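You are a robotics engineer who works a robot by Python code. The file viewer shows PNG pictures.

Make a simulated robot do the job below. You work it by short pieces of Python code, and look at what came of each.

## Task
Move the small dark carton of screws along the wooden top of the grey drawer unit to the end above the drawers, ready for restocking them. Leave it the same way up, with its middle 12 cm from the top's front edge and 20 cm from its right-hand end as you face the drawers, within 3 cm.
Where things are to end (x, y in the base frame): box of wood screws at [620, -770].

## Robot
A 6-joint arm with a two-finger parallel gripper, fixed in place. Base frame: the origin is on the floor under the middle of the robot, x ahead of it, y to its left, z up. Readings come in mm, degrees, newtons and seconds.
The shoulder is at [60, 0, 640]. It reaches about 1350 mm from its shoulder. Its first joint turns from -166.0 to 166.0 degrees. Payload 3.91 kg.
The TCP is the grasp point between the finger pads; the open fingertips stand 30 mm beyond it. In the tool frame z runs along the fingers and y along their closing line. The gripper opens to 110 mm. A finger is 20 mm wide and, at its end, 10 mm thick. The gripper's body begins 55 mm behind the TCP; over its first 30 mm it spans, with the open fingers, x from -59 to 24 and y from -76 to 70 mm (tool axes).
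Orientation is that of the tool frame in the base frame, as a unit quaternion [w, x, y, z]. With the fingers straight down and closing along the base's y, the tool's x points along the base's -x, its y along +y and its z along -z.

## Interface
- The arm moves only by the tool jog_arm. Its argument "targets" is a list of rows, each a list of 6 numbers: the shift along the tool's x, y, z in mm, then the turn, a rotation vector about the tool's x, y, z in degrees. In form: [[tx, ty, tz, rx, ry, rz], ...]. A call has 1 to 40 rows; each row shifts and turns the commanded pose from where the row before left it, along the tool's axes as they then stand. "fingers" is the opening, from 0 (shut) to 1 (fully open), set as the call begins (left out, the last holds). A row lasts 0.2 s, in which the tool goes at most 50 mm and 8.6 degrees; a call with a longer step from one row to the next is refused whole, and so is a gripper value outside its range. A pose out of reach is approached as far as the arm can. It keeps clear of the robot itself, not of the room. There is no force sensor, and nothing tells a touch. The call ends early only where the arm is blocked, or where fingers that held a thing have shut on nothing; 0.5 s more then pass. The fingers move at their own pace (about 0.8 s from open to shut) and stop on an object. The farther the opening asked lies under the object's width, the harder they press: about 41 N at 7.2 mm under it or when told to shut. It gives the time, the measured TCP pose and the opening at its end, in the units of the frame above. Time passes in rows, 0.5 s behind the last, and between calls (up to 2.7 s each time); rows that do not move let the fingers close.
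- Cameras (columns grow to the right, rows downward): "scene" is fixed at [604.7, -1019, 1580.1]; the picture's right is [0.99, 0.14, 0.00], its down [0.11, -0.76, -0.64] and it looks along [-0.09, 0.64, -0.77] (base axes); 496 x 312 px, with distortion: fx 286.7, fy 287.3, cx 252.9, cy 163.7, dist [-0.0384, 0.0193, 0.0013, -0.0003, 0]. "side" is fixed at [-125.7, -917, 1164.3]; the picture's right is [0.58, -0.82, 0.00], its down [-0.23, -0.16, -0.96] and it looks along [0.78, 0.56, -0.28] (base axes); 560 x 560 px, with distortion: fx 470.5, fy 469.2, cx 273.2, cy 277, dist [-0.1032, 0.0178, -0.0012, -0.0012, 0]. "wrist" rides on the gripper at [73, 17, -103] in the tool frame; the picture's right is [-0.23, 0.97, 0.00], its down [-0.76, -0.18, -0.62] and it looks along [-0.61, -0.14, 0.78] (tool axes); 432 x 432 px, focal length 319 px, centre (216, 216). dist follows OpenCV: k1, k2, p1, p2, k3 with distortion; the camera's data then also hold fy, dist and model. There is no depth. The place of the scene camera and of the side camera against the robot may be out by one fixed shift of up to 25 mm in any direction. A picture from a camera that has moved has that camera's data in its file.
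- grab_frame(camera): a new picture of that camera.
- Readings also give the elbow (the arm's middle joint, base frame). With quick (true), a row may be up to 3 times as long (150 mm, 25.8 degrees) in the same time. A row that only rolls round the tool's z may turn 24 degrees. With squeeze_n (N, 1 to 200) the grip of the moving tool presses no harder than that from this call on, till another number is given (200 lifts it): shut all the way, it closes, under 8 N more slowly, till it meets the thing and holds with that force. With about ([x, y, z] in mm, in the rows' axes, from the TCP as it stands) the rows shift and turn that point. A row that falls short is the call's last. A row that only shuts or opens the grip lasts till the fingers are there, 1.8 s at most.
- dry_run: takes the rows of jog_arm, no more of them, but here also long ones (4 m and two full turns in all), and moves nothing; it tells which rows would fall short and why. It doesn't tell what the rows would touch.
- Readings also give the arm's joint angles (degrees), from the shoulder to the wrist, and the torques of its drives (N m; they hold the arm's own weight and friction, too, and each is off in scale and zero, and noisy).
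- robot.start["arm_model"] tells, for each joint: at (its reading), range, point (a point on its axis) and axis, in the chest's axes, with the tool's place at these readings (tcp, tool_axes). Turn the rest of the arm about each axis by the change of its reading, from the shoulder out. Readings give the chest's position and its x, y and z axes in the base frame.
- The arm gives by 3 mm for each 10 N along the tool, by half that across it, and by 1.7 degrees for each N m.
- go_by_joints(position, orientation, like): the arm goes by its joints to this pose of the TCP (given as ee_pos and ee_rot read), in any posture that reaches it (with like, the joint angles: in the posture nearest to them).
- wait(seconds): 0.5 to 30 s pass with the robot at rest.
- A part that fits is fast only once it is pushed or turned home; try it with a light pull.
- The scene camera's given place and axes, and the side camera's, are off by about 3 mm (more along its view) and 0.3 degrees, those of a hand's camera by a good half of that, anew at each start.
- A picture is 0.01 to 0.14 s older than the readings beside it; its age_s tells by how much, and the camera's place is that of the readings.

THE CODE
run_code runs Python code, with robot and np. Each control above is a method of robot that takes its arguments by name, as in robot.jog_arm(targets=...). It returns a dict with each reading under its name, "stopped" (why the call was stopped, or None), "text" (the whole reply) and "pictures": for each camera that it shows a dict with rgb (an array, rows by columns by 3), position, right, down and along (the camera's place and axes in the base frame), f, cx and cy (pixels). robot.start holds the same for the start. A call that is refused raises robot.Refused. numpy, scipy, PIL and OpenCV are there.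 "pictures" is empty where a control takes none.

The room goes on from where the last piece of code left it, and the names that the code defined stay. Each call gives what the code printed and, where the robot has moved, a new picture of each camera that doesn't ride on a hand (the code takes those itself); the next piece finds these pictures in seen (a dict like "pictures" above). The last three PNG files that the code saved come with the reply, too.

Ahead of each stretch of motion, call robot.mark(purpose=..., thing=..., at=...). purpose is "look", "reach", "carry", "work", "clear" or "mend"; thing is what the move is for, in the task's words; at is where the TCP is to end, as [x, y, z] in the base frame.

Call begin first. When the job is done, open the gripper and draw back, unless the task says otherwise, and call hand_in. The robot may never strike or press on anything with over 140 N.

Request:
begin()

```text
The code runs in /workdir/runs/start0.
time_s: 0.0
ee_pos: [343.5, -417.9, 1123.5]
ee_rot: [0.001, -0.001, 1.0, 0.0]
width: 109.6
joint angles: [56.0, -8.2, 0.0, 92.8, 0.1, 95.2, -56.0]
joint torques: [-0.65, -15.78, -0.42, -15.45, -0.28, -0.46, -0.14]
elbow: [38.4, 31.5, 1230.9]
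chest position: [61.1, -0.1, 639.9]
chest axes: [[1.0, -0.0004, -0.0017], [0.0004, 1.0, 0.0011], [0.0017, -0.0011, 1.0]]
at 0 s; pictures: scene, side
```

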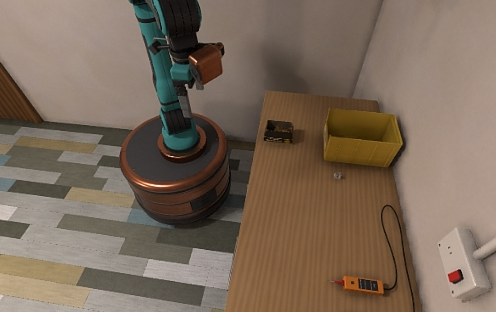

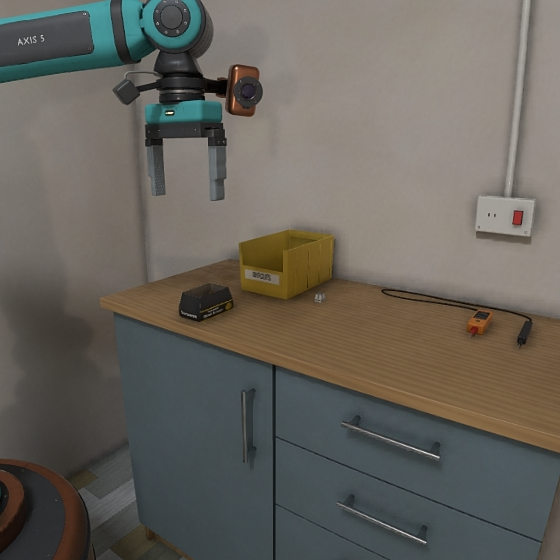

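```python
import cv2, json
from PIL import Image
print({k:v for k,v in robot.start.items() if k not in('pictures',)})
P={}
for c in ['scene','side','wrist']:
    r=robot.grab_frame(camera=c)
    p=r['pictures'][c]; P[c]=p
    print(c,{k:v for k,v in p.items() if k!='rgb'})
def crop(p,box,s,name):
    im=Image.fromarray(p['rgb']).crop(box); im=im.resize((im.width*s,im.height*s),Image.BICUBIC); im.save(name)
crop(P['scene'],(240,85,360,195),8,'a.png')
crop(P['side'],(160,260,260,340),10,'b.png')
crop(P['wrist'],(0,0,432,432),2,'c.png')
```

```text
{'stopped': None, 'text': 'time_s: 0.0\nee_pos: [343.5, -417.9, 1123.5]\nee_rot: [0.001, -0.001, 1.0, 0.0]\nwidth: 109.6\njoint angles: [56.0, -8.2, 0.0, 92.8, 0.1, 95.2, -56.0]\njoint torques: [-0.65, -15.78, -0.42, -15.45, -0.28, -0.46, -0.14]\nelbow: [38.4, 31.5, 1230.9]\nchest position: [61.1, -0.1, 639.9]\nchest axes: [[1.0, -0.0004, -0.0017], [0.0004, 1.0, 0.0011], [0.0017, -0.0011, 1.0]]', 'time_s': 0.0, 'ee_pos': [343.5, -417.9, 1123.5], 'ee_rot': [0.001, -0.001, 1.0, 0.0], 'width': 109.6, 'joint angles': [56.0, -8.2, 0.0, 92.8, 0.1, 95.2, -56.0], 'joint torques': [-0.65, -15.78, -0.42, -15.45, -0.28, -0.46, -0.14], 'elbow': [38.4, 31.5, 1230.9], 'chest position': [61.1, -0.1, 639.9], 'chest axes': [[1.0, -0.0004, -0.0017], [0.0004, 1.0, 0.0011], [0.0017, -0.0011, 1.0]], 'arm_model': {'at': [55.97, -8.15, 0.0, 92.78, 0.13, 95.21, -55.98], 'range': [[-164.0, 164.0], [-84.0, 118.0], [0.0, 0.0], [2.0, 147.0], [-164.0, 164.0], [-115.0, 115.0], [-172.0, 172.0]], 'point': [[-0.8, 0.6, -149.4], [-1.1, 0.7, 0.6], [-15.5, 21.8, 176.6], [-23.5, 33.1, 593.9], [71.5, -107.7, 656.7], [278.8, -414.7, 692.2], [279.1, -414.9, 622.2]], 'axis': [[0.0017, -0.0011, -1.0], [0.8288, 0.5596, 0.0008], [0.0, 0.0, 0.0], [0.8288, 0.5596, 0.0008],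 [0.557, -0.825, 0.0954], [0.8286, 0.5598, 0.003], [0.0051, -0.0022, -1.0]], 'slides': [False, False, False, False, False, False, False], 'tcp': [279.8, -415.2, 487.2], 'tool_axes': [[-1.0, -0.0004, -0.0051], [-0.0004, 1.0, -0.0022], [0.0051, -0.0022, -1.0]]}}
scene {'position': array([  604.7, -1019. ,  1580.1]), 'right': array([0.9895, 0.1444, 0.    ]), 'down': array([ 0.1107, -0.7582, -0.6426]), 'along': array([-0.0928,  0.6359, -0.7662]), 'f': 286.7, 'cx': 252.9, 'cy': 163.7, 'fy': 287.3, 'dist': array([-0.0384,  0.0193,  0.0013, -0.0003,  0.    ]), 'model': 'radial', 'age_s': 0.02}
side {'position': array([-125.7, -917. , 1164.3]), 'right': array([ 0.5781, -0.8159,  0.    ]), 'down': array([-0.2279, -0.1614, -0.9602]), 'along': array([ 0.7835,  0.5551, -0.2793]), 'f': 470.5, 'cx': 273.2, 'cy': 277.0, 'fy': 469.2, 'dist': array([-0.1032,  0.0178, -0.0012, -0.0012,  0.    ]), 'model': 'radial', 'age_s': 0.021}
wrist {'position': array([ 270.3, -401.2, 1227.6]), 'right': array([2.268e-01, 9.739e-01, 6.000e-04]), 'down': array([ 0.761 , -0.1776,  0.6239]), 'along': array([ 0.6078, -0.141 , -0.7814]), 'f': 319.0, 'cx': 216.0, 'cy': 216.0, 'age_s': 0.048}
at 0 s; pictures: a.png, b.png, c.png
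```

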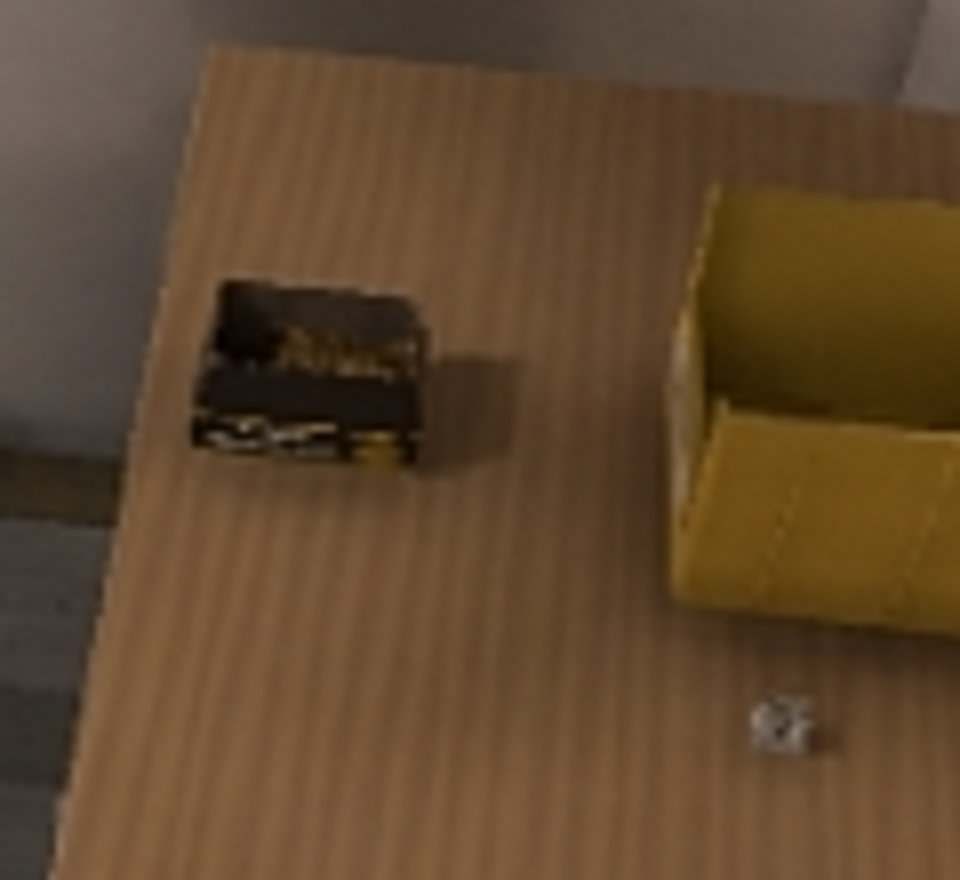

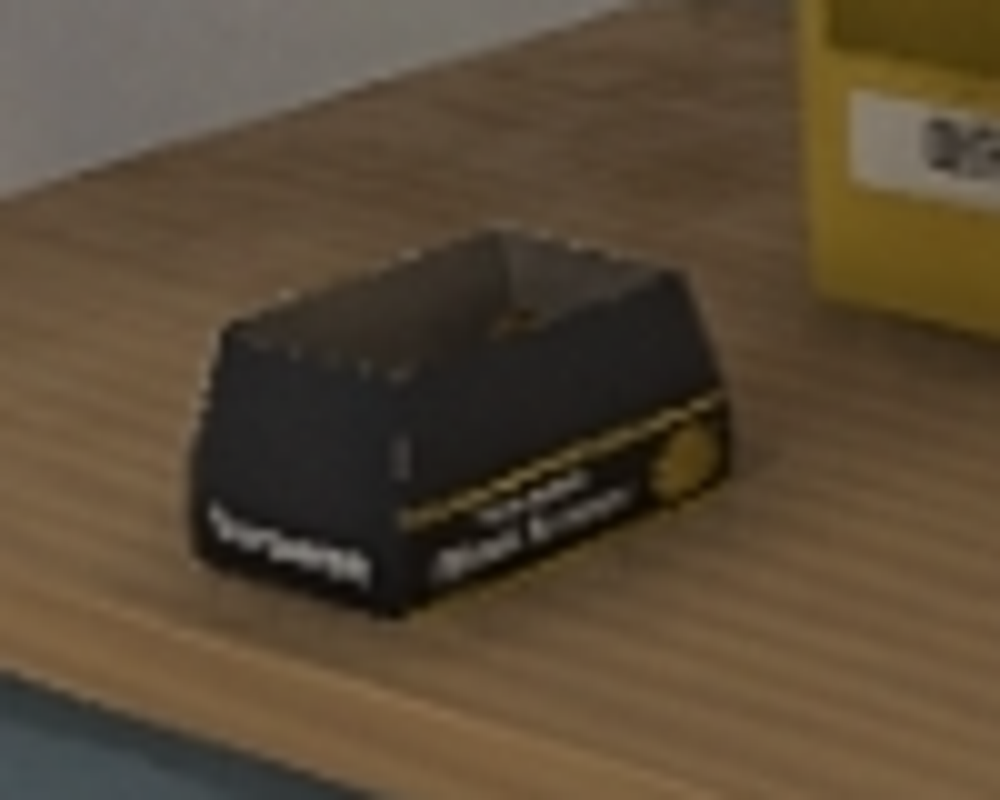

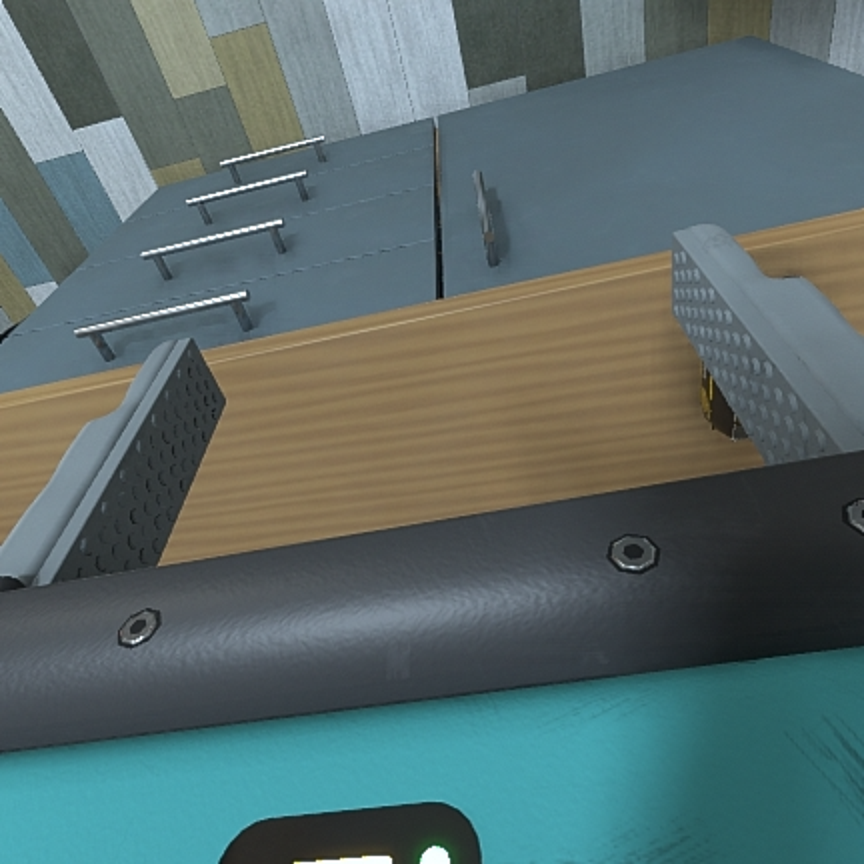

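```python
def K(p): return np.array([[p['f'],0,p['cx']],[0,p.get('fy',p['f']),p['cy']],[0,0,1.]])
def Rm(p):
    R=np.array([p['right'],p['down'],p['along']],float); u,s,vt=np.linalg.svd(R); return u@vt
def ray(p,uv):
    d=p.get('dist',None)
    n=cv2.undistortPoints(np.array([[uv]],float),K(p),None if d is None else np.array(d,float))[0,0]
    v=Rm(p).T@np.array([n[0],n[1],1]); return np.array(p['position'],float),v/np.linalg.norm(v)
def proj(p,X):
    X=np.atleast_2d(np.array(X,float)); Xc=(X-p['position'])@Rm(p).T
    d=p.get('dist',None)
    return cv2.projectPoints(Xc,np.zeros(3),np.zeros(3),K(p),np.zeros(5) if d is None else np.array(d,float))[0][:,0]
def tri(*rs):
    A=np.zeros((3,3));b=np.zeros(3)
    for o,v in rs:
        M=np.eye(3)-np.outer(v,v);A+=M;b+=M@o
    X=np.linalg.solve(A,b); return X,[round(float(np.linalg.norm(np.cross(X-o,v))),1) for o,v in rs]
def onz(p,uv,z):
    o,v=ray(p,uv); return o+v*(z-o[2])/v[2]
np.set_printoptions(precision=1,suppress=True)
sc=lambda x,y:(240+x/8-.5,85+y/8-.5)
sd=lambda x,y:(160+x/10-.5,260+y/10-.5)
for n,a,b in [('bot front near',sc(193,447),sd(400,618)),('bot back near',sc(417,470),sd(732,475)),('top front far',sc(224,281),sd(225,330)),('top back far',sc(415,297),sd(500,230)),('top front near',sc(212,360),sd(405,378)),('top back near',sc(415,380),sd(685,272)),('corner',sc(209,44),(100,297.5))]:
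    print(n,*tri(ray(P['scene'],a),ray(P['side'],b)))
crop(P['side'],(90,240,290,380),5,'a.png')
crop(P['side'],(100,40,280,220),5,'b.png')
crop(P['scene'],(140,20,240,140),8,'c.png')
```

```text
bot front near [ 535.1 -256.3  801.2] [3.0, 3.0]
bot back near [ 641.3 -257.9  802.6] [3.3, 3.3]
top front far [ 542.  -199.5  854. ] [4.9, 4.9]
top back far [ 632.  -196.7  853.6] [4.6, 4.6]
top front near [ 542.3 -252.7  853.1] [4.5, 4.5]
top back near [ 635.1 -250.4  851.9] [4.0, 4.0]
corner [507.3  56.3 802.2] [5.7, 5.7]
at 0 s; pictures: a.png, b.png, c.png
```

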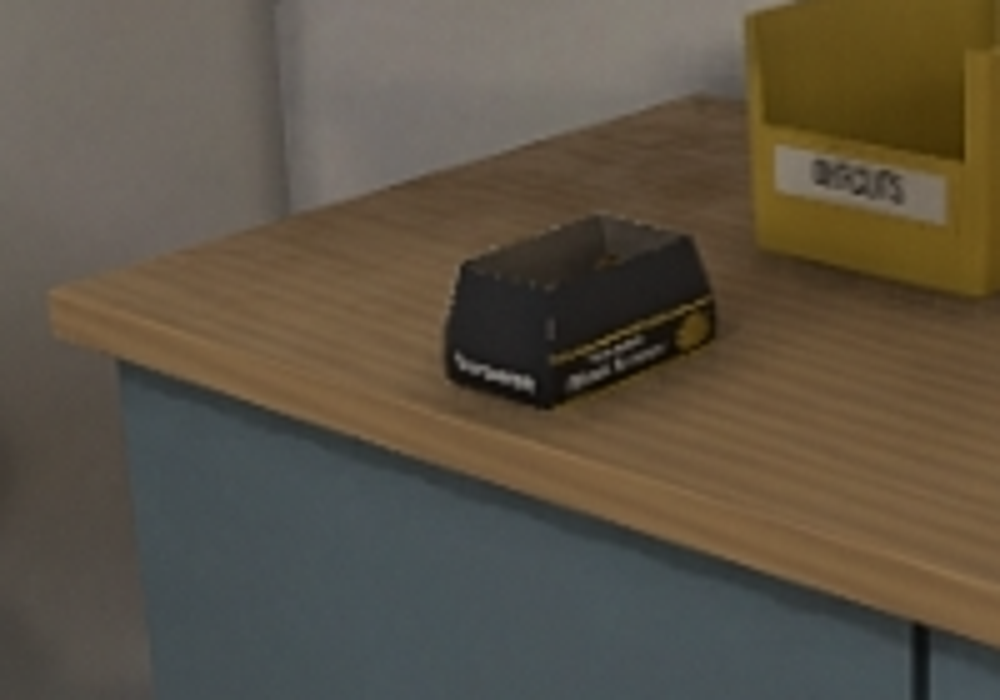

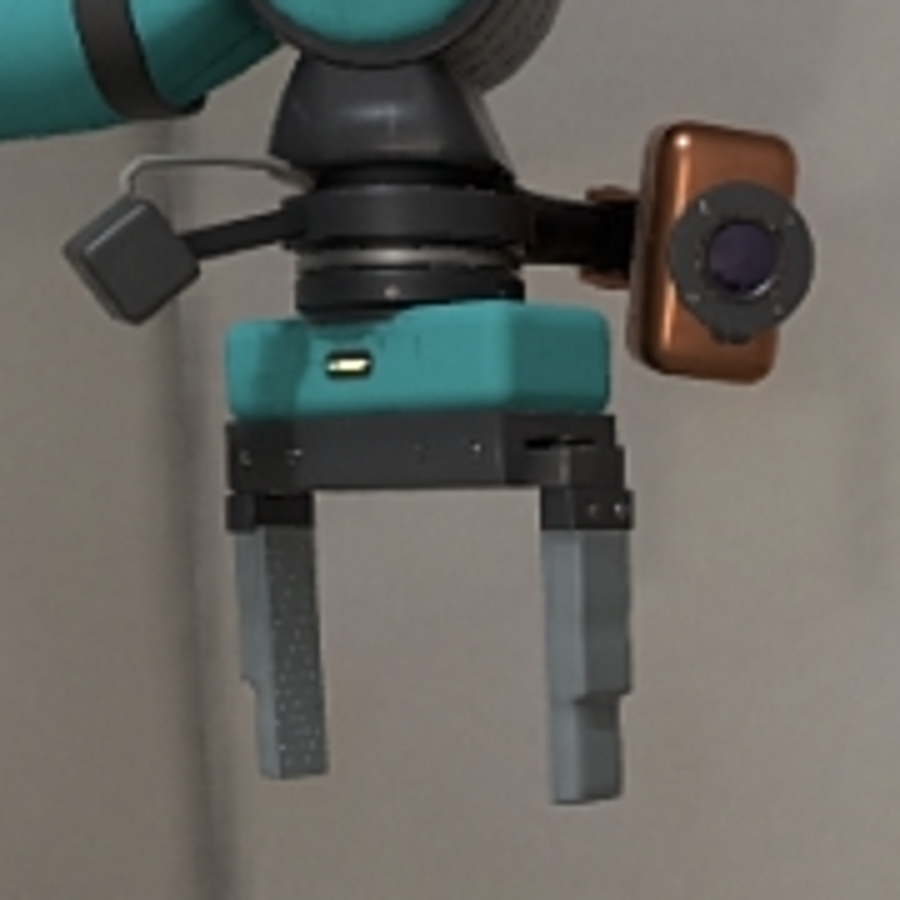

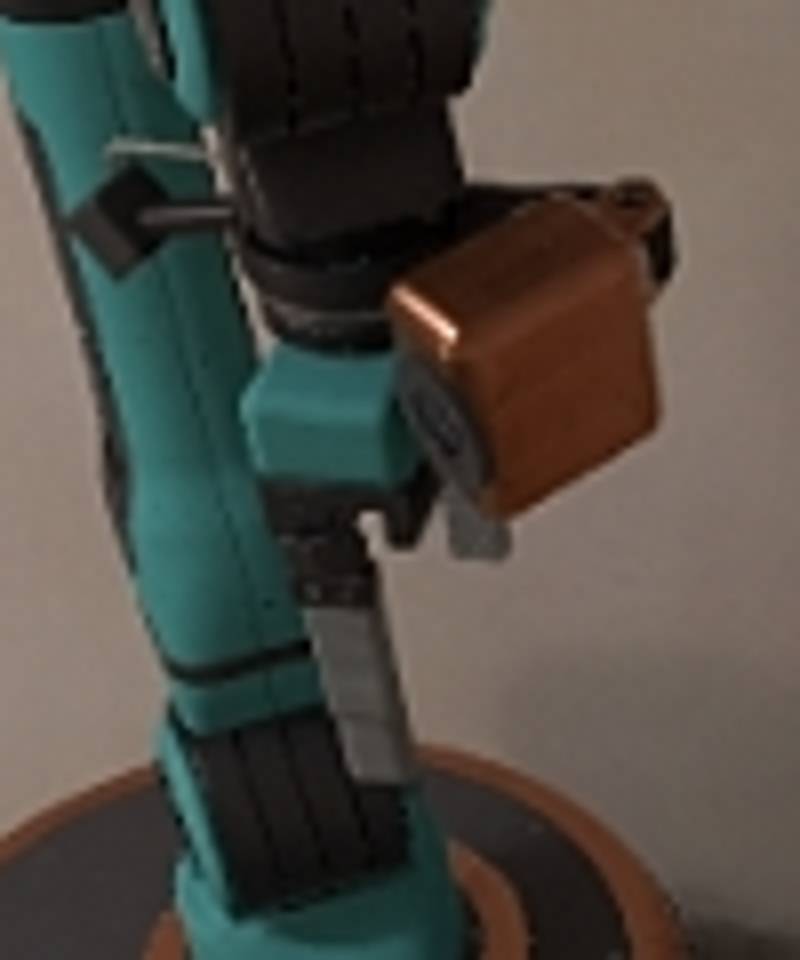

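```python
T=np.array([343.5,-417.9,1123.5])
pts=[(-10,-54.8),(-10,-64.8),(10,-64.8),(-10,64.8),(-10,54.8),(10,54.8)]
X=np.array([T+[a,b,-30] for a,b in pts])
print((proj(P['side'],X)+.5-[100,40])*5)
print((proj(P['scene'],X)+.5-[140,20])*8)
print((proj(P['wrist'],X)+.5)*2)
print((proj(P['wrist'],[T+[10,-54.8,-30]])+.5)*2)
print(tri(ray(P['scene'],(140+352/8-.5,20+782/8-.5)),ray(P['side'],(100+575/5-.5,40+803/5-.5))),X[1])
print(tri(ray(P['scene'],(140+412/8-.5,20+783/8-.5)),ray(P['side'],(100+620/5-.5,40+796/5-.5))),X[2])
for z in (790,800,810):
    print(z,'scene edge',[onz(P['scene'],u,z) for u in [(265.6,90),(246.3,194),(226,311)]])
    print(z,'side edge',[onz(P['side'],u,z) for u in [(100,297.5),(289,358.5),(559,441)]])
    print(z,'wrist edge',[onz(P['wrist'],u,z) for u in [(0,203),(150,169),(300,138),(400,118)]])
crop(P['side'],(360,280,560,500),5,'a.png')
crop(P['scene'],(200,160,496,312),4,'b.png')
crop(P['wrist'],(300,80,432,250),6,'c.png')
```

```text
[[505.4 783.2]
 [532.9 785.5]
 [583.6 778.5]
 [213.8 759.1]
 [235.9 760.9]
 [287.7 754.9]]
[[326.3 749.9]
 [316.8 769.9]
 [376.5 775.6]
 [428.6 535.2]
 [420.8 551.6]
 [475.1 556.2]]
[[202.5 337.8]
 [164.4 346. ]
 [201.3 410.5]
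 [718.7 226.7]
 [670.7 237. ]
 [670.7 317.6]]
[[236.9 403.5]]
(array([ 345.8, -484.7, 1089.2]), [1.9, 1.9]) [ 333.5 -482.7 1093.5]
(array([ 365.5, -483.1, 1089.3]), [2.3, 2.3]) [ 353.5 -482.7 1093.5]
790 scene edge [array([503.1,  82.4, 790. ]), array([ 506.3, -495.5,  790. ]), array([ 511.8, -852.9,  790. ])]
790 side edge [array([522.7,  73.8, 790. ]), array([ 513.8, -498.6,  790. ]), array([ 505.7, -934.1,  790. ])]
790 wrist edge [array([ 499.7, -831.2,  790. ]), array([ 495.1, -559.7,  790. ]), array([ 495.9, -326.8,  790. ]), array([ 497.4, -187.4,  790. ])]
800 scene edge [array([504.3,  68.5, 800. ]), array([ 507.5, -502.1,  800. ]), array([ 513. , -855.1,  800. ])]
800 side edge [array([505.4,  47.3, 800. ]), array([ 496.7, -509.7,  800. ]), array([ 488.9, -933.7,  800. ])]
800 wrist edge [array([ 494.5, -821.4,  800. ]), array([ 490. , -556.1,  800. ]), array([ 490.7, -328.5,  800. ]), array([ 492.2, -192.3,  800. ])]
810 scene edge [array([505.6,  54.5, 810. ]), array([ 508.8, -508.7,  810. ]), array([ 514.1, -857.2,  810. ])]
810 side edge [array([488.1,  20.9, 810. ]), array([ 479.6, -520.9,  810. ]), array([ 472. , -933.2,  810. ])]
810 wrist edge [array([ 489.2, -811.5,  810. ]), array([ 484.8, -552.4,  810. ]), array([ 485.6, -330.2,  810. ]), array([ 487. , -197.2,  810. ])]
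at 0 s; pictures: a.png, b.png, c.png
```

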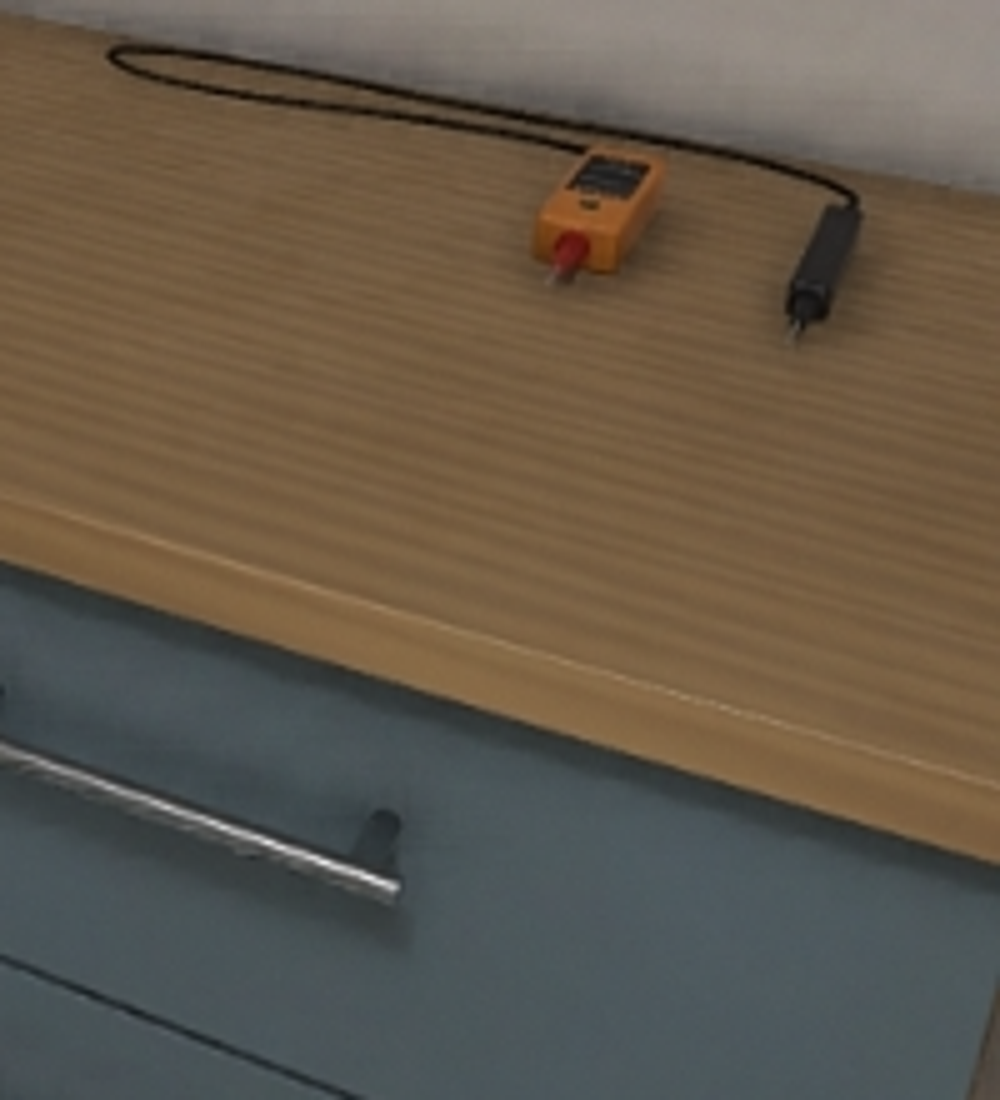

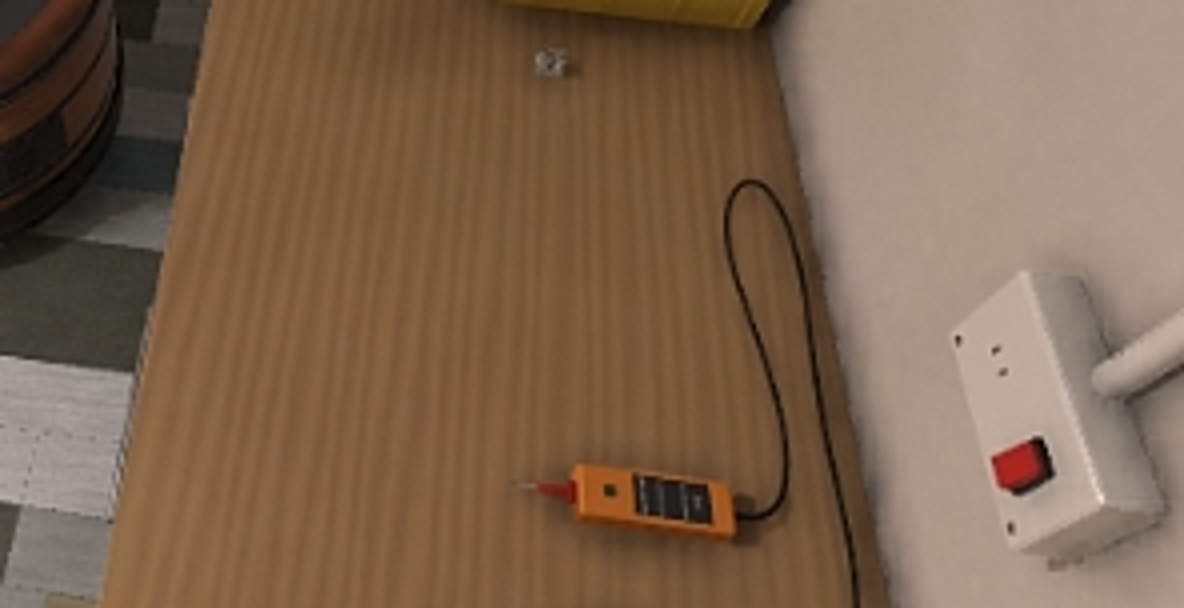

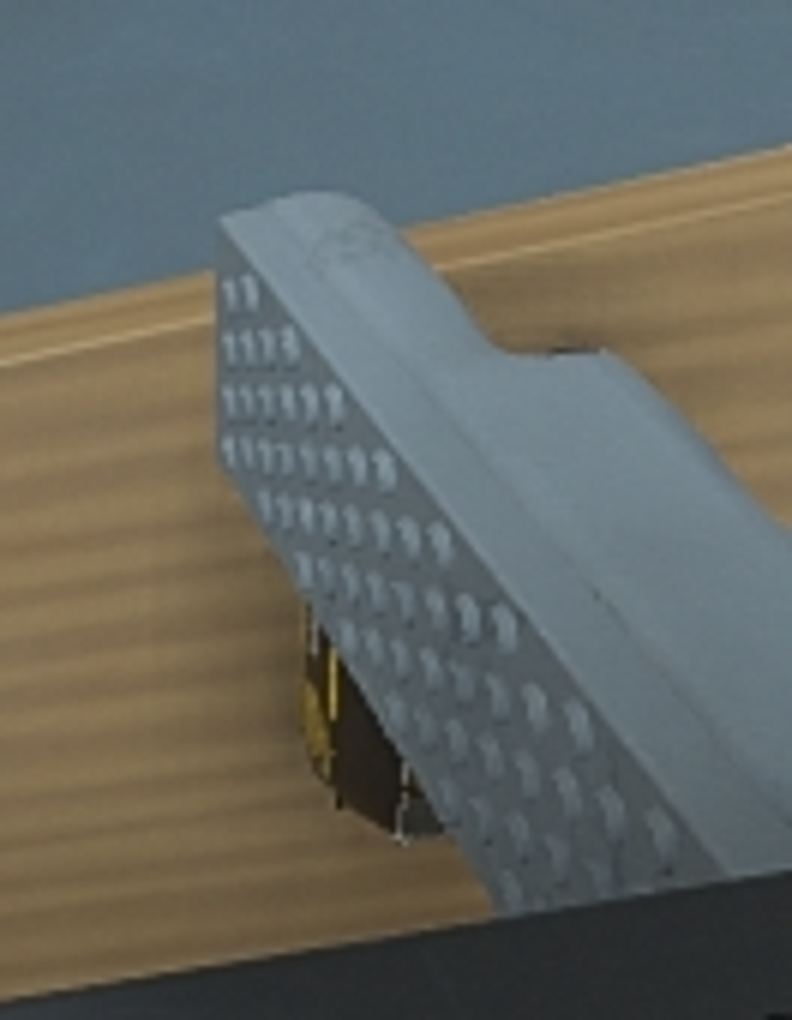

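```python
from scipy.spatial.transform import Rotation as Ro
from scipy.optimize import least_squares
def adj(p,dt,dr):
    q=dict(p); R=Rm(p)@Ro.from_rotvec(np.radians(dr)).as_matrix().T
    q['position']=np.array(p['position'])+dt; q['right'],q['down'],q['along']=R; return q
s5=lambda x,y:(100+x/5-.5,40+y/5-.5)
s8=lambda x,y:(140+x/8-.5,20+y/8-.5)
w2=lambda x,y:(x/2-.5,y/2-.5)
w6=lambda x,y:(300+x/6-.5,80+y/6-.5)
fing=[('side',T+[-10,-54.8,-30],s5(551,802)),('side',T+[10,-64.8,-30],s5(622,796)),('side',T+[-10,64.8,-30],s5(260,776)),('side',T+[-10,54.8,-30],s5(279,779)),('side',T+[10,54.8,-30],s5(328,773)),
('scene',T+[-10,-64.8,-30],s8(352,782)),('scene',T+[10,-64.8,-30],s8(412,785)),('scene',T+[-10,54.8,-30],s8(451,557)),('scene',T+[10,54.8,-30],s8(507,561)),
('w0',T+[-10,-54.8,-30],w2(191,338)),('w0',T+[10,-54.8,-30],w2(227,402)),('w0',T+[-10,54.8,-30],w2(672,232)),('w0',T+[10,54.8,-30],w2(672,313))]
# box corners (sx,sy,level)
box=[('scene',(-1,-1,0),sc(193,447)),('side',(-1,-1,0),sd(400,618)),('scene',(1,-1,0),sc(417,470)),('side',(1,-1,0),sd(732,475)),('side',(-1,1,0),sd(197,560)),
('scene',(-1,1,1),sc(224,281)),('side',(-1,1,1),sd(225,330)),('scene',(1,1,1),sc(415,297)),('side',(1,1,1),sd(500,230)),('side',(-1,-1,1),sd(405,378)),('side',(1,-1,1),sd(685,272)),('scene',(-1,-1,1),sc(212,360)),('scene',(1,-1,1),sc(415,380)),
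('w0',(1,-1,1),w6(402,842)),('w0',(1,-1,0),w6(308,770))]
edge=[('scene',sc(209,44)),('scene',sc(115,520)),('scene',sc(50,878)),('side',(90+50/5-.5,240+292/5-.5)),('side',(360+0/5-.5,280+497/5-.5)),('side',(360+500/5-.5,280+642/5-.5)),('side',(360+998/5-.5,280+787/5-.5)),('w0',w6(0,364)),('w0',w6(790,187)),('w0',w2(400,313)),('w0',w2(0,407))]
W={'w0':P['wrist']}
def unpack(x):
    C={'scene':adj(P['scene'],x[0:3]+x[3:6],x[6:9]),'side':adj(P['side'],x[0:3]+x[9:12],x[12:15])}
    for k,p in W.items(): C[k]=adj(p,x[15:18],x[18:21])
    return C
def corner(b,c):
    cx,cy,z,yaw,L,Wd,l,w,h=b[:9]
    v=np.array([c[0]*(l if c[2]==1 else L)/2,c[1]*(w if c[2]==1 else Wd)/2,h*c[2]])
    return np.array([cx,cy,z])+Ro.from_euler('z',yaw,degrees=True).apply(v)
def res(x):
    C=unpack(x); r=[x[0:3]/14,x[3:6]/3,x[6:9]/.25,x[9:12]/3,x[12:15]/.25,x[15:18]/1.7,x[18:21]/.17]
    for c,X,uv in fing: r.append((proj(C[c],X)[0]-uv)/(2.5 if c[0]=='w' else .6))
    for c,k,uv in box: r.append((proj(C[c],corner(x[21:30],k))[0]-uv)/(1 if c[0]=='w' else .6))
    for c,uv in edge:
        X=onz(C[c],uv,x[23]); r.append([(X[0]-x[30]-np.radians(x[31])*(X[1]+450))/2.])
    return np.concatenate(r)
x0=np.r_[np.zeros(21),576,-224,805,0,106,65,92,54,52,498,0]
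sol=least_squares(res,x0); x=sol.x
sig=np.sqrt(np.diag(np.linalg.inv(sol.jac.T@sol.jac)))
np.set_printoptions(precision=2)
print(x[:21]);print(x[21:]);print(sig[21:]);print(sol.fun)
def Rq(q): return Ro.from_quat([q[1],q[2],q[3],q[0]])
R0=Rq(robot.start['ee_rot'])
rows=[list(R0.inv().apply(d))+[0,0,0] for d in [np.array([576,-224,930])-T,[0,0,-88],[0,0,60],[44,-546,0],[0,0,-60],[0,0,150]]]
print(robot.dry_run(targets=rows)['text'])
```

```text
[-11.54   1.02   5.29   0.23  -0.04  -1.05  -0.22   0.12  -0.1   -0.76
   0.09   1.29   0.01   0.04   0.18   1.79   0.54  -1.64   0.08  -0.04
  -0.02]
[ 575.99 -222.95  804.      0.79  108.92   62.76   90.     53.99   51.56
  491.29    0.08]
[1.85 2.02 2.15 0.7  1.84 1.91 1.49 1.56 0.91 1.55 0.2 ]
[-0.82  0.07  0.38  0.08 -0.01 -0.35 -0.89  0.49 -0.4  -0.25  0.03  0.43
  0.03  0.17  0.71  1.05  0.32 -0.96  0.46 -0.25 -0.14 -0.87  0.03  0.91
  0.41 -0.81  0.08  0.2  -0.28  0.64 -0.37  0.17 -0.71  0.1  -0.18  0.31
  0.35 -0.03  0.45  0.65 -0.54  0.57  0.02 -0.5   0.   -0.47  0.25 -0.23
 -0.17  0.35  0.86  0.96 -0.56 -0.13  0.61 -1.    0.31  0.72  0.62 -0.35
  0.05  0.56  0.71  0.58  0.14  0.23 -0.31 -0.28 -0.22  0.89  0.47 -0.47
 -0.05 -0.52  1.02  0.61 -2.04  0.91  0.49  1.4  -0.46 -0.67  0.2  -0.25
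  0.91 -0.57 -3.11  1.14]
every row is in reach
at 0 s; pictures: scene, side
```

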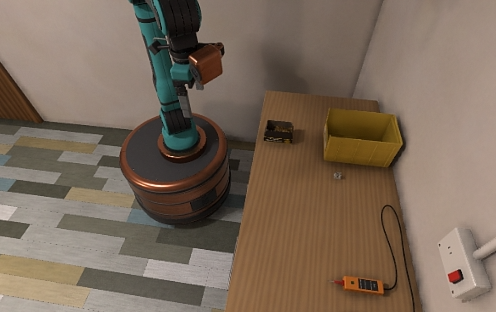

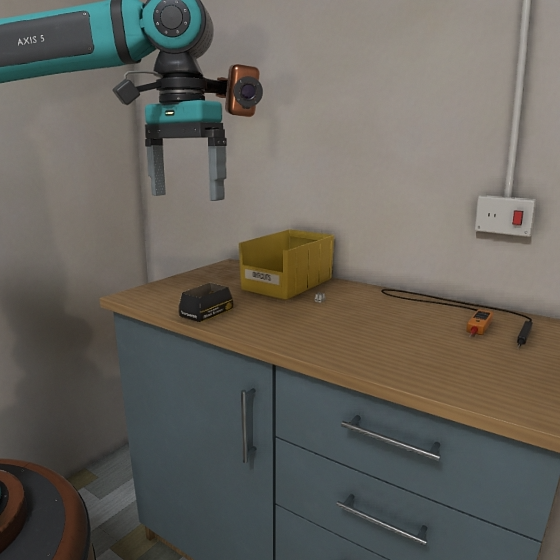

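```python
C=unpack(x)
print('bin front',onz(C['scene'],sc(672,595),804),'tester tip',onz(C['scene'],(329,281),812))
print('orange cam',tri(ray(C['scene'],s8(660,425)),ray(C['side'],s5(765,382))))
cmd={'p':T.copy(),'R':R0}
RD=Ro.from_quat([0,1,0,0])
def path_rows(pts,R1=None,vmax=45,n=None):
    # pts: dense polyline in the base frame starting at the commanded place; eased timing
    pts=np.array(pts,float); s=np.r_[0,np.cumsum(np.linalg.norm(np.diff(pts,axis=0),axis=1))]
    if n is None: n=max(3,int(np.ceil(s[-1]*1.5/vmax)))
    R1=cmd['R'] if R1 is None else R1; rv=(cmd['R'].inv()*R1).as_rotvec()
    p,R=cmd['p'],cmd['R']; rows=[]
    for i in range(1,n+1):
        t=i/n; u=3*t*t-2*t**3
        q=np.array([np.interp(u*s[-1],s,pts[:,k]) for k in range(3)]); Rn=cmd['R']*Ro.from_rotvec(rv*u)
        rows.append([float(v) for v in np.r_[R.inv().apply(q-p),np.degrees((R.inv()*Rn).as_rotvec())]]); p,R=q,Rn
    return rows,p,R
def bez(*c):
    from math import comb
    c=np.array(c,float);n=len(c)-1;t=np.linspace(0,1,200)[:,None]
    return sum(comb(n,i)*t**i*(1-t)**(n-i)*c[i] for i in range(n+1))
def go(pts,R1=None,vmax=45,n=None,**kw):
    rows,p,R=path_rows(pts,R1,vmax,n)
    r=robot.jog_arm(targets=rows,**kw); cmd['p'],cmd['R']=p,R
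    print(len(rows),'rows',r['stopped']);print(r['text']); return r
pre=np.array([576,-223,925.])
robot.mark(purpose='reach',thing='small dark carton of screws',at=[576,-223,842])
r=go(bez(T,[576,-223,1030],pre),R1=RD)
p=robot.grab_frame(camera='wrist')['pictures']['wrist']; W['w1']=p
crop(p,(0,0,432,432),2,'a.png')
crop(p,(120,10,320,220),5,'b.png')
```

```text
bin front [ 746.93 -317.09  804.  ] tester tip [ 754.83 -749.73  812.  ]
orange cam (array([ 442.47, -460.21, 1212.56]), [5.3, 5.3])
13 rows None
time_s: 4.0
ee_pos: [574.0, -222.4, 926.5]
ee_rot: [0.001, -0.001, 1.0, 0.0]
width: 109.6
joint angles: [23.5, -2.7, 0.0, 108.2, 0.1, 74.3, -23.5]
joint torques: [-0.1, -21.05, -1.09, -15.17, -0.58, -0.58, -0.18]
elbow: [73.7, -8.7, 1233.1]
joints allow a turn about the tool's z of: [190.0, -150.0]
chest position: [60.3, -1.3, 639.4]
chest axes: [[1.0, 0.0, -0.0026], [0.0, 1.0, 0.0007], [0.0026, -0.0007, 1.0]]
at 4 s; pictures: scene, side, a.png, b.png
```

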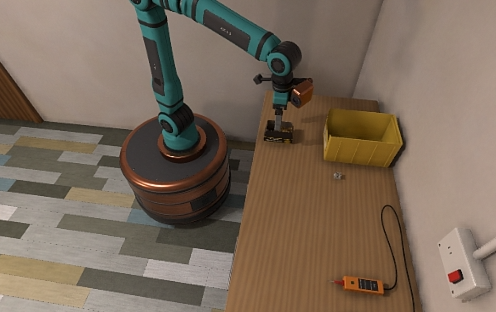

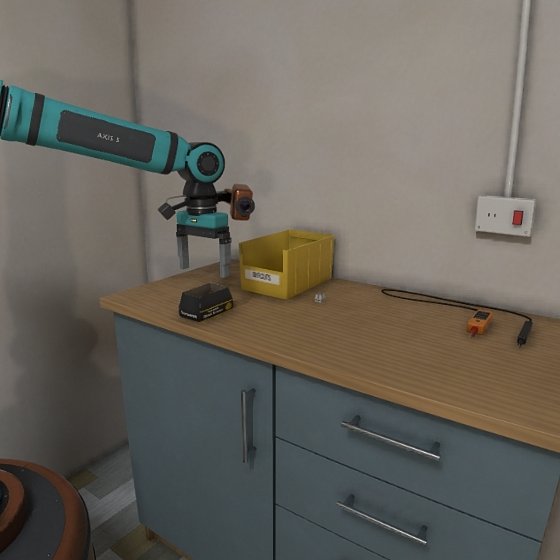

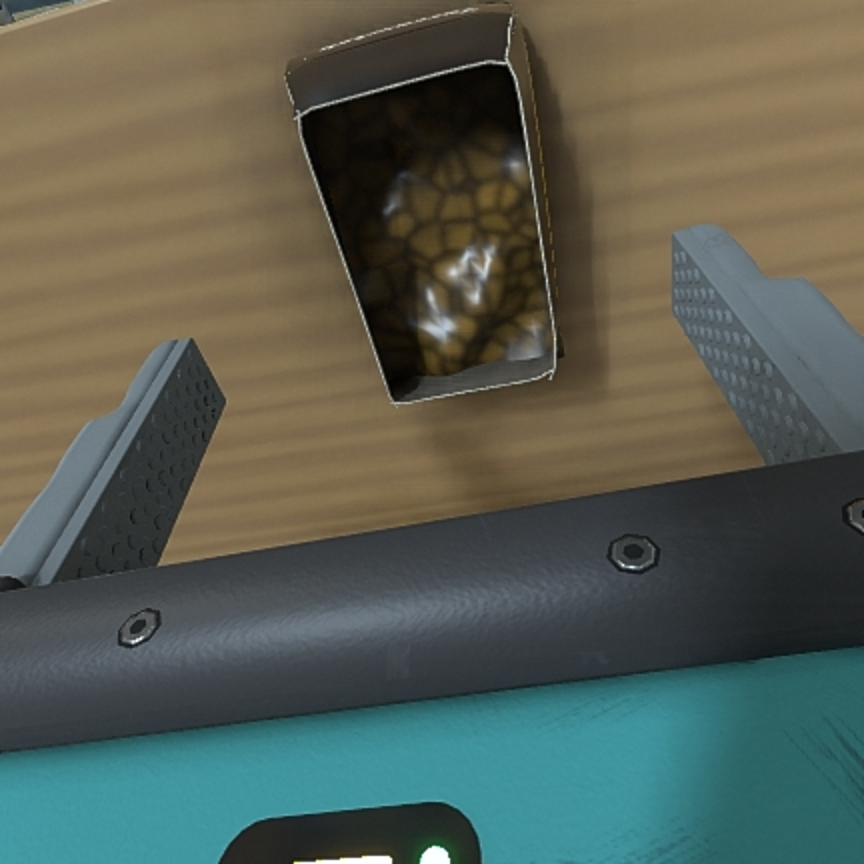

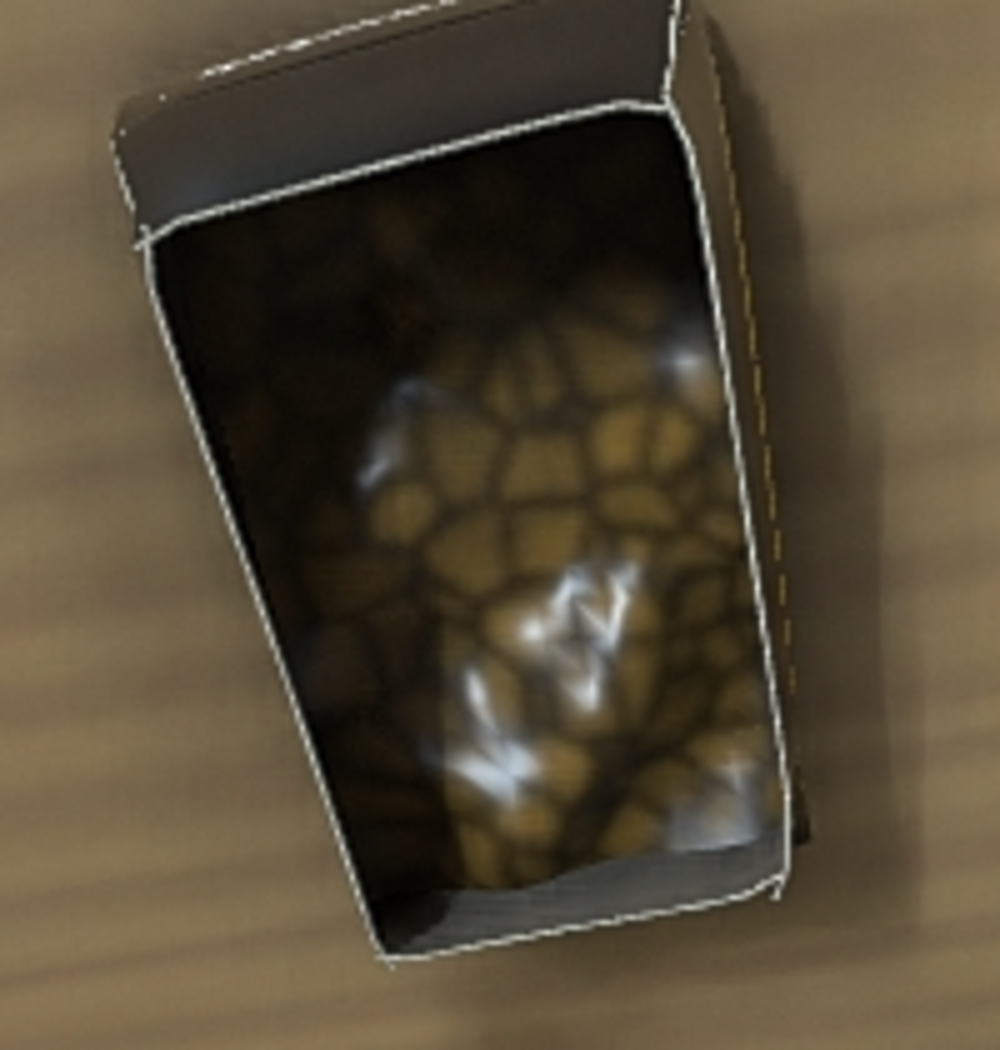

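```python
w5=lambda x,y:(120+x/5-.5,10+y/5-.5)
box+= [('w1',(-1,-1,1),w5(143,241)),('w1',(-1,1,1),w5(672,102)),('w1',(1,1,1),w5(785,882)),('w1',(1,-1,1),w5(387,962))]
edge+=[('w1',w2(0,31)),('w1',w2(105,1))]
print({k:v for k,v in W['w1'].items() if k!='rgb'})
for c,k,uv in box[-4:]: print(k,onz(W['w1'],uv,855.5))
sol=least_squares(res,x); x=sol.x
sig=np.sqrt(np.diag(np.linalg.inv(sol.jac.T@sol.jac)))
print(x[:21]);print(x[21:]);print(sig[21:]);print(sol.fun)
C=unpack(x)
T1=np.array(r['ee_pos'])
X=np.array([T1+[a,b,-30] for a,b in pts])
print((proj(C['side'],X)+.5-[160,230])*10)
crop(seen['side'],(160,230,260,330),10,'a.png')
print((proj(C['scene'],X)+.5-[250,90])*14)
crop(seen['scene'],(250,90,320,150),14,'b.png')
```

```text
{'position': array([ 499.8, -206.1, 1029.1]), 'right': array([0.23, 0.97, 0.  ]), 'down': array([ 0.76, -0.18,  0.62]), 'along': array([ 0.61, -0.14, -0.78]), 'f': 319.0, 'cx': 216.0, 'cy': 216.0, 'age_s': 0.046}
(-1, -1, 1) [ 528.81 -247.5   855.5 ]
(-1, 1, 1) [ 528.86 -194.23  855.5 ]
(1, 1, 1) [ 619.63 -193.71  855.5 ]
(1, -1, 1) [ 620.21 -247.31  855.5 ]
[-11.99  -1.24   7.83   0.74  -0.08  -0.88  -0.26   0.04  -0.14  -1.3
   0.02   1.24  -0.     0.31   0.24   1.78   0.35  -1.     0.1    0.01
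   0.05]
[ 577.09 -220.16  800.59    0.39  109.44   63.62   91.96   54.13   51.9
  493.48    0.05]
[0.78 0.6  1.4  0.3  1.75 1.78 0.82 0.62 0.88 1.08 0.19]
[-0.86 -0.09  0.56  0.25 -0.03 -0.29 -1.06  0.17 -0.56 -0.43  0.01  0.41
 -0.    1.22  0.94  1.05  0.21 -0.59  0.6   0.07  0.28 -1.01 -0.02  0.68
  0.25 -0.48  0.03  0.49 -0.33  0.88 -0.51  0.19 -0.85  0.07 -0.32  0.19
  0.35 -0.19  0.45  0.84 -0.75  0.7  -0.2  -0.62 -0.06 -0.6   0.14 -0.46
 -0.26  0.13  1.18  0.6  -0.39  0.07  0.73 -1.18  0.43  0.34  0.52 -0.89
  0.43  0.74  0.87  1.14  0.05 -0.67  0.15 -0.03 -0.25  0.35  0.29 -0.44
  0.05 -0.09  0.56  0.76 -2.75 -0.23  0.94 -0.    0.01  0.05  0.17  0.09
 -0.1   0.57 -0.1   0.69 -0.81 -0.78  0.15 -0.25  0.61 -0.93 -3.41  0.96
  1.56  1.75]
[[602.74 465.82]
 [638.69 473.55]
 [701.37 451.68]
 [203.85 379.89]
 [235.13 386.64]
 [299.39 367.43]]
[[356.41 528.22]
 [352.69 555.59]
 [432.92 563.52]
 [397.39 226.23]
 [394.2  249.81]
 [468.74 256.67]]
at 4 s; pictures: a.png, b.png
```

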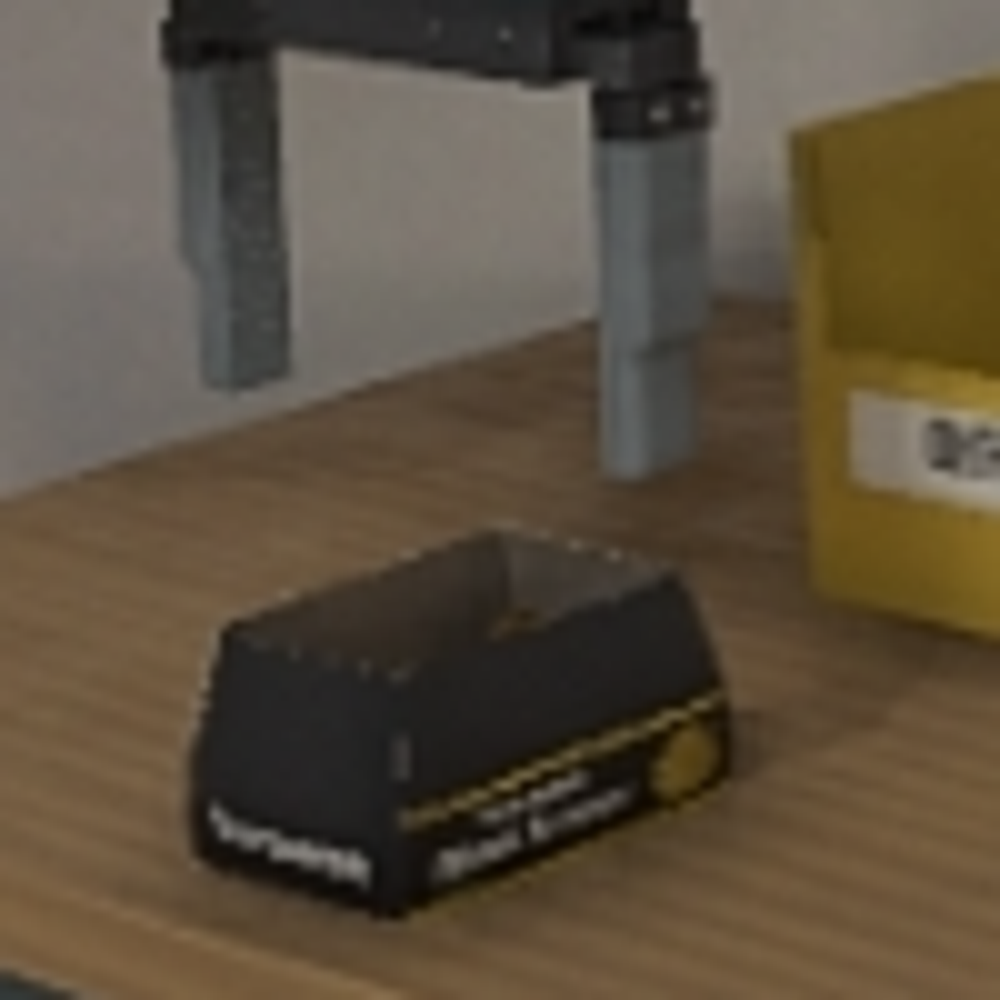

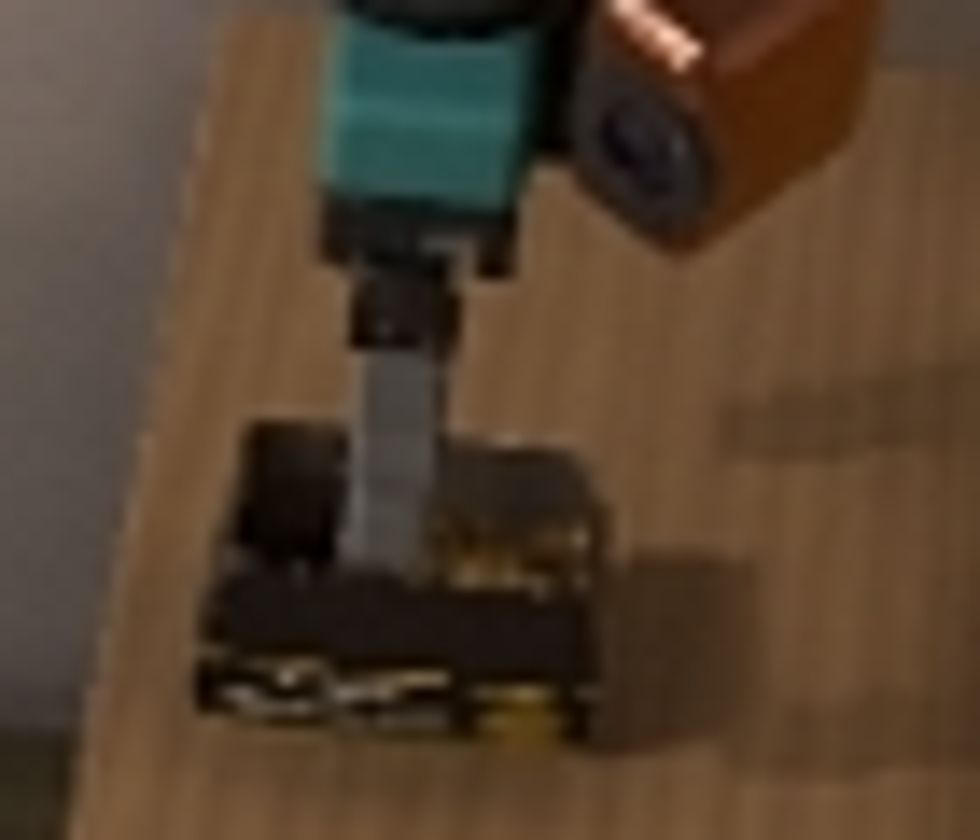

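```python
g=np.array([577.5,-221,837.5])
robot.mark(purpose='reach',thing='small dark carton of screws',at=g.tolist())
r=go([cmd['p'],g],n=5,fingers=0.85)
r=robot.jog_arm(targets=[[0]*6],fingers=0,squeeze_n=25); print(r['stopped'],r['text']); rg=r
p=robot.grab_frame(camera='wrist')['pictures']['wrist']; Wg=p
crop(p,(0,0,432,432),2,'a.png')
Sg=robot.grab_frame(camera='side')['pictures']['side']
crop(Sg,(160,230,260,330),10,'b.png')
```

```text
5 rows None
time_s: 5.4
ee_pos: [576.5, -220.5, 839.7]
ee_rot: [-0.001, 0.0, 1.0, 0.001]
width: 94.2
joint angles: [23.1, -0.4, 0.0, 115.0, 0.1, 65.3, -23.2]
joint torques: [-1.41, -24.29, -1.17, -14.58, -0.25, -0.52, -0.18]
elbow: [98.6, -18.4, 1232.3]
joints allow a turn about the tool's z of: [190.0, -150.0]
chest position: [60.4, -1.4, 639.4]
chest axes: [[1.0, 0.0, -0.0028], [0.0, 1.0, 0.0008], [0.0028, -0.0008, 1.0]]
None time_s: 6.7
ee_pos: [577.2, -220.2, 838.6]
ee_rot: [-0.002, 0.0, 1.0, 0.002]
width: 71.7
joint angles: [23.1, -0.3, 0.0, 115.0, 0.1, 65.4, -23.2]
joint torques: [0.07, -24.69, -0.57, -15.82, -0.3, -0.68, -0.17]
elbow: [101.1, -15.3, 1233.2]
joints allow a turn about the tool's z of: [190.0, -150.0]
chest position: [60.5, -1.4, 639.4]
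chest axes: [[1.0, 0.0, -0.0029], [0.0, 1.0, 0.0008], [0.0029, -0.0008, 1.0]]
at 7 s; pictures: scene, side, a.png, b.png
```

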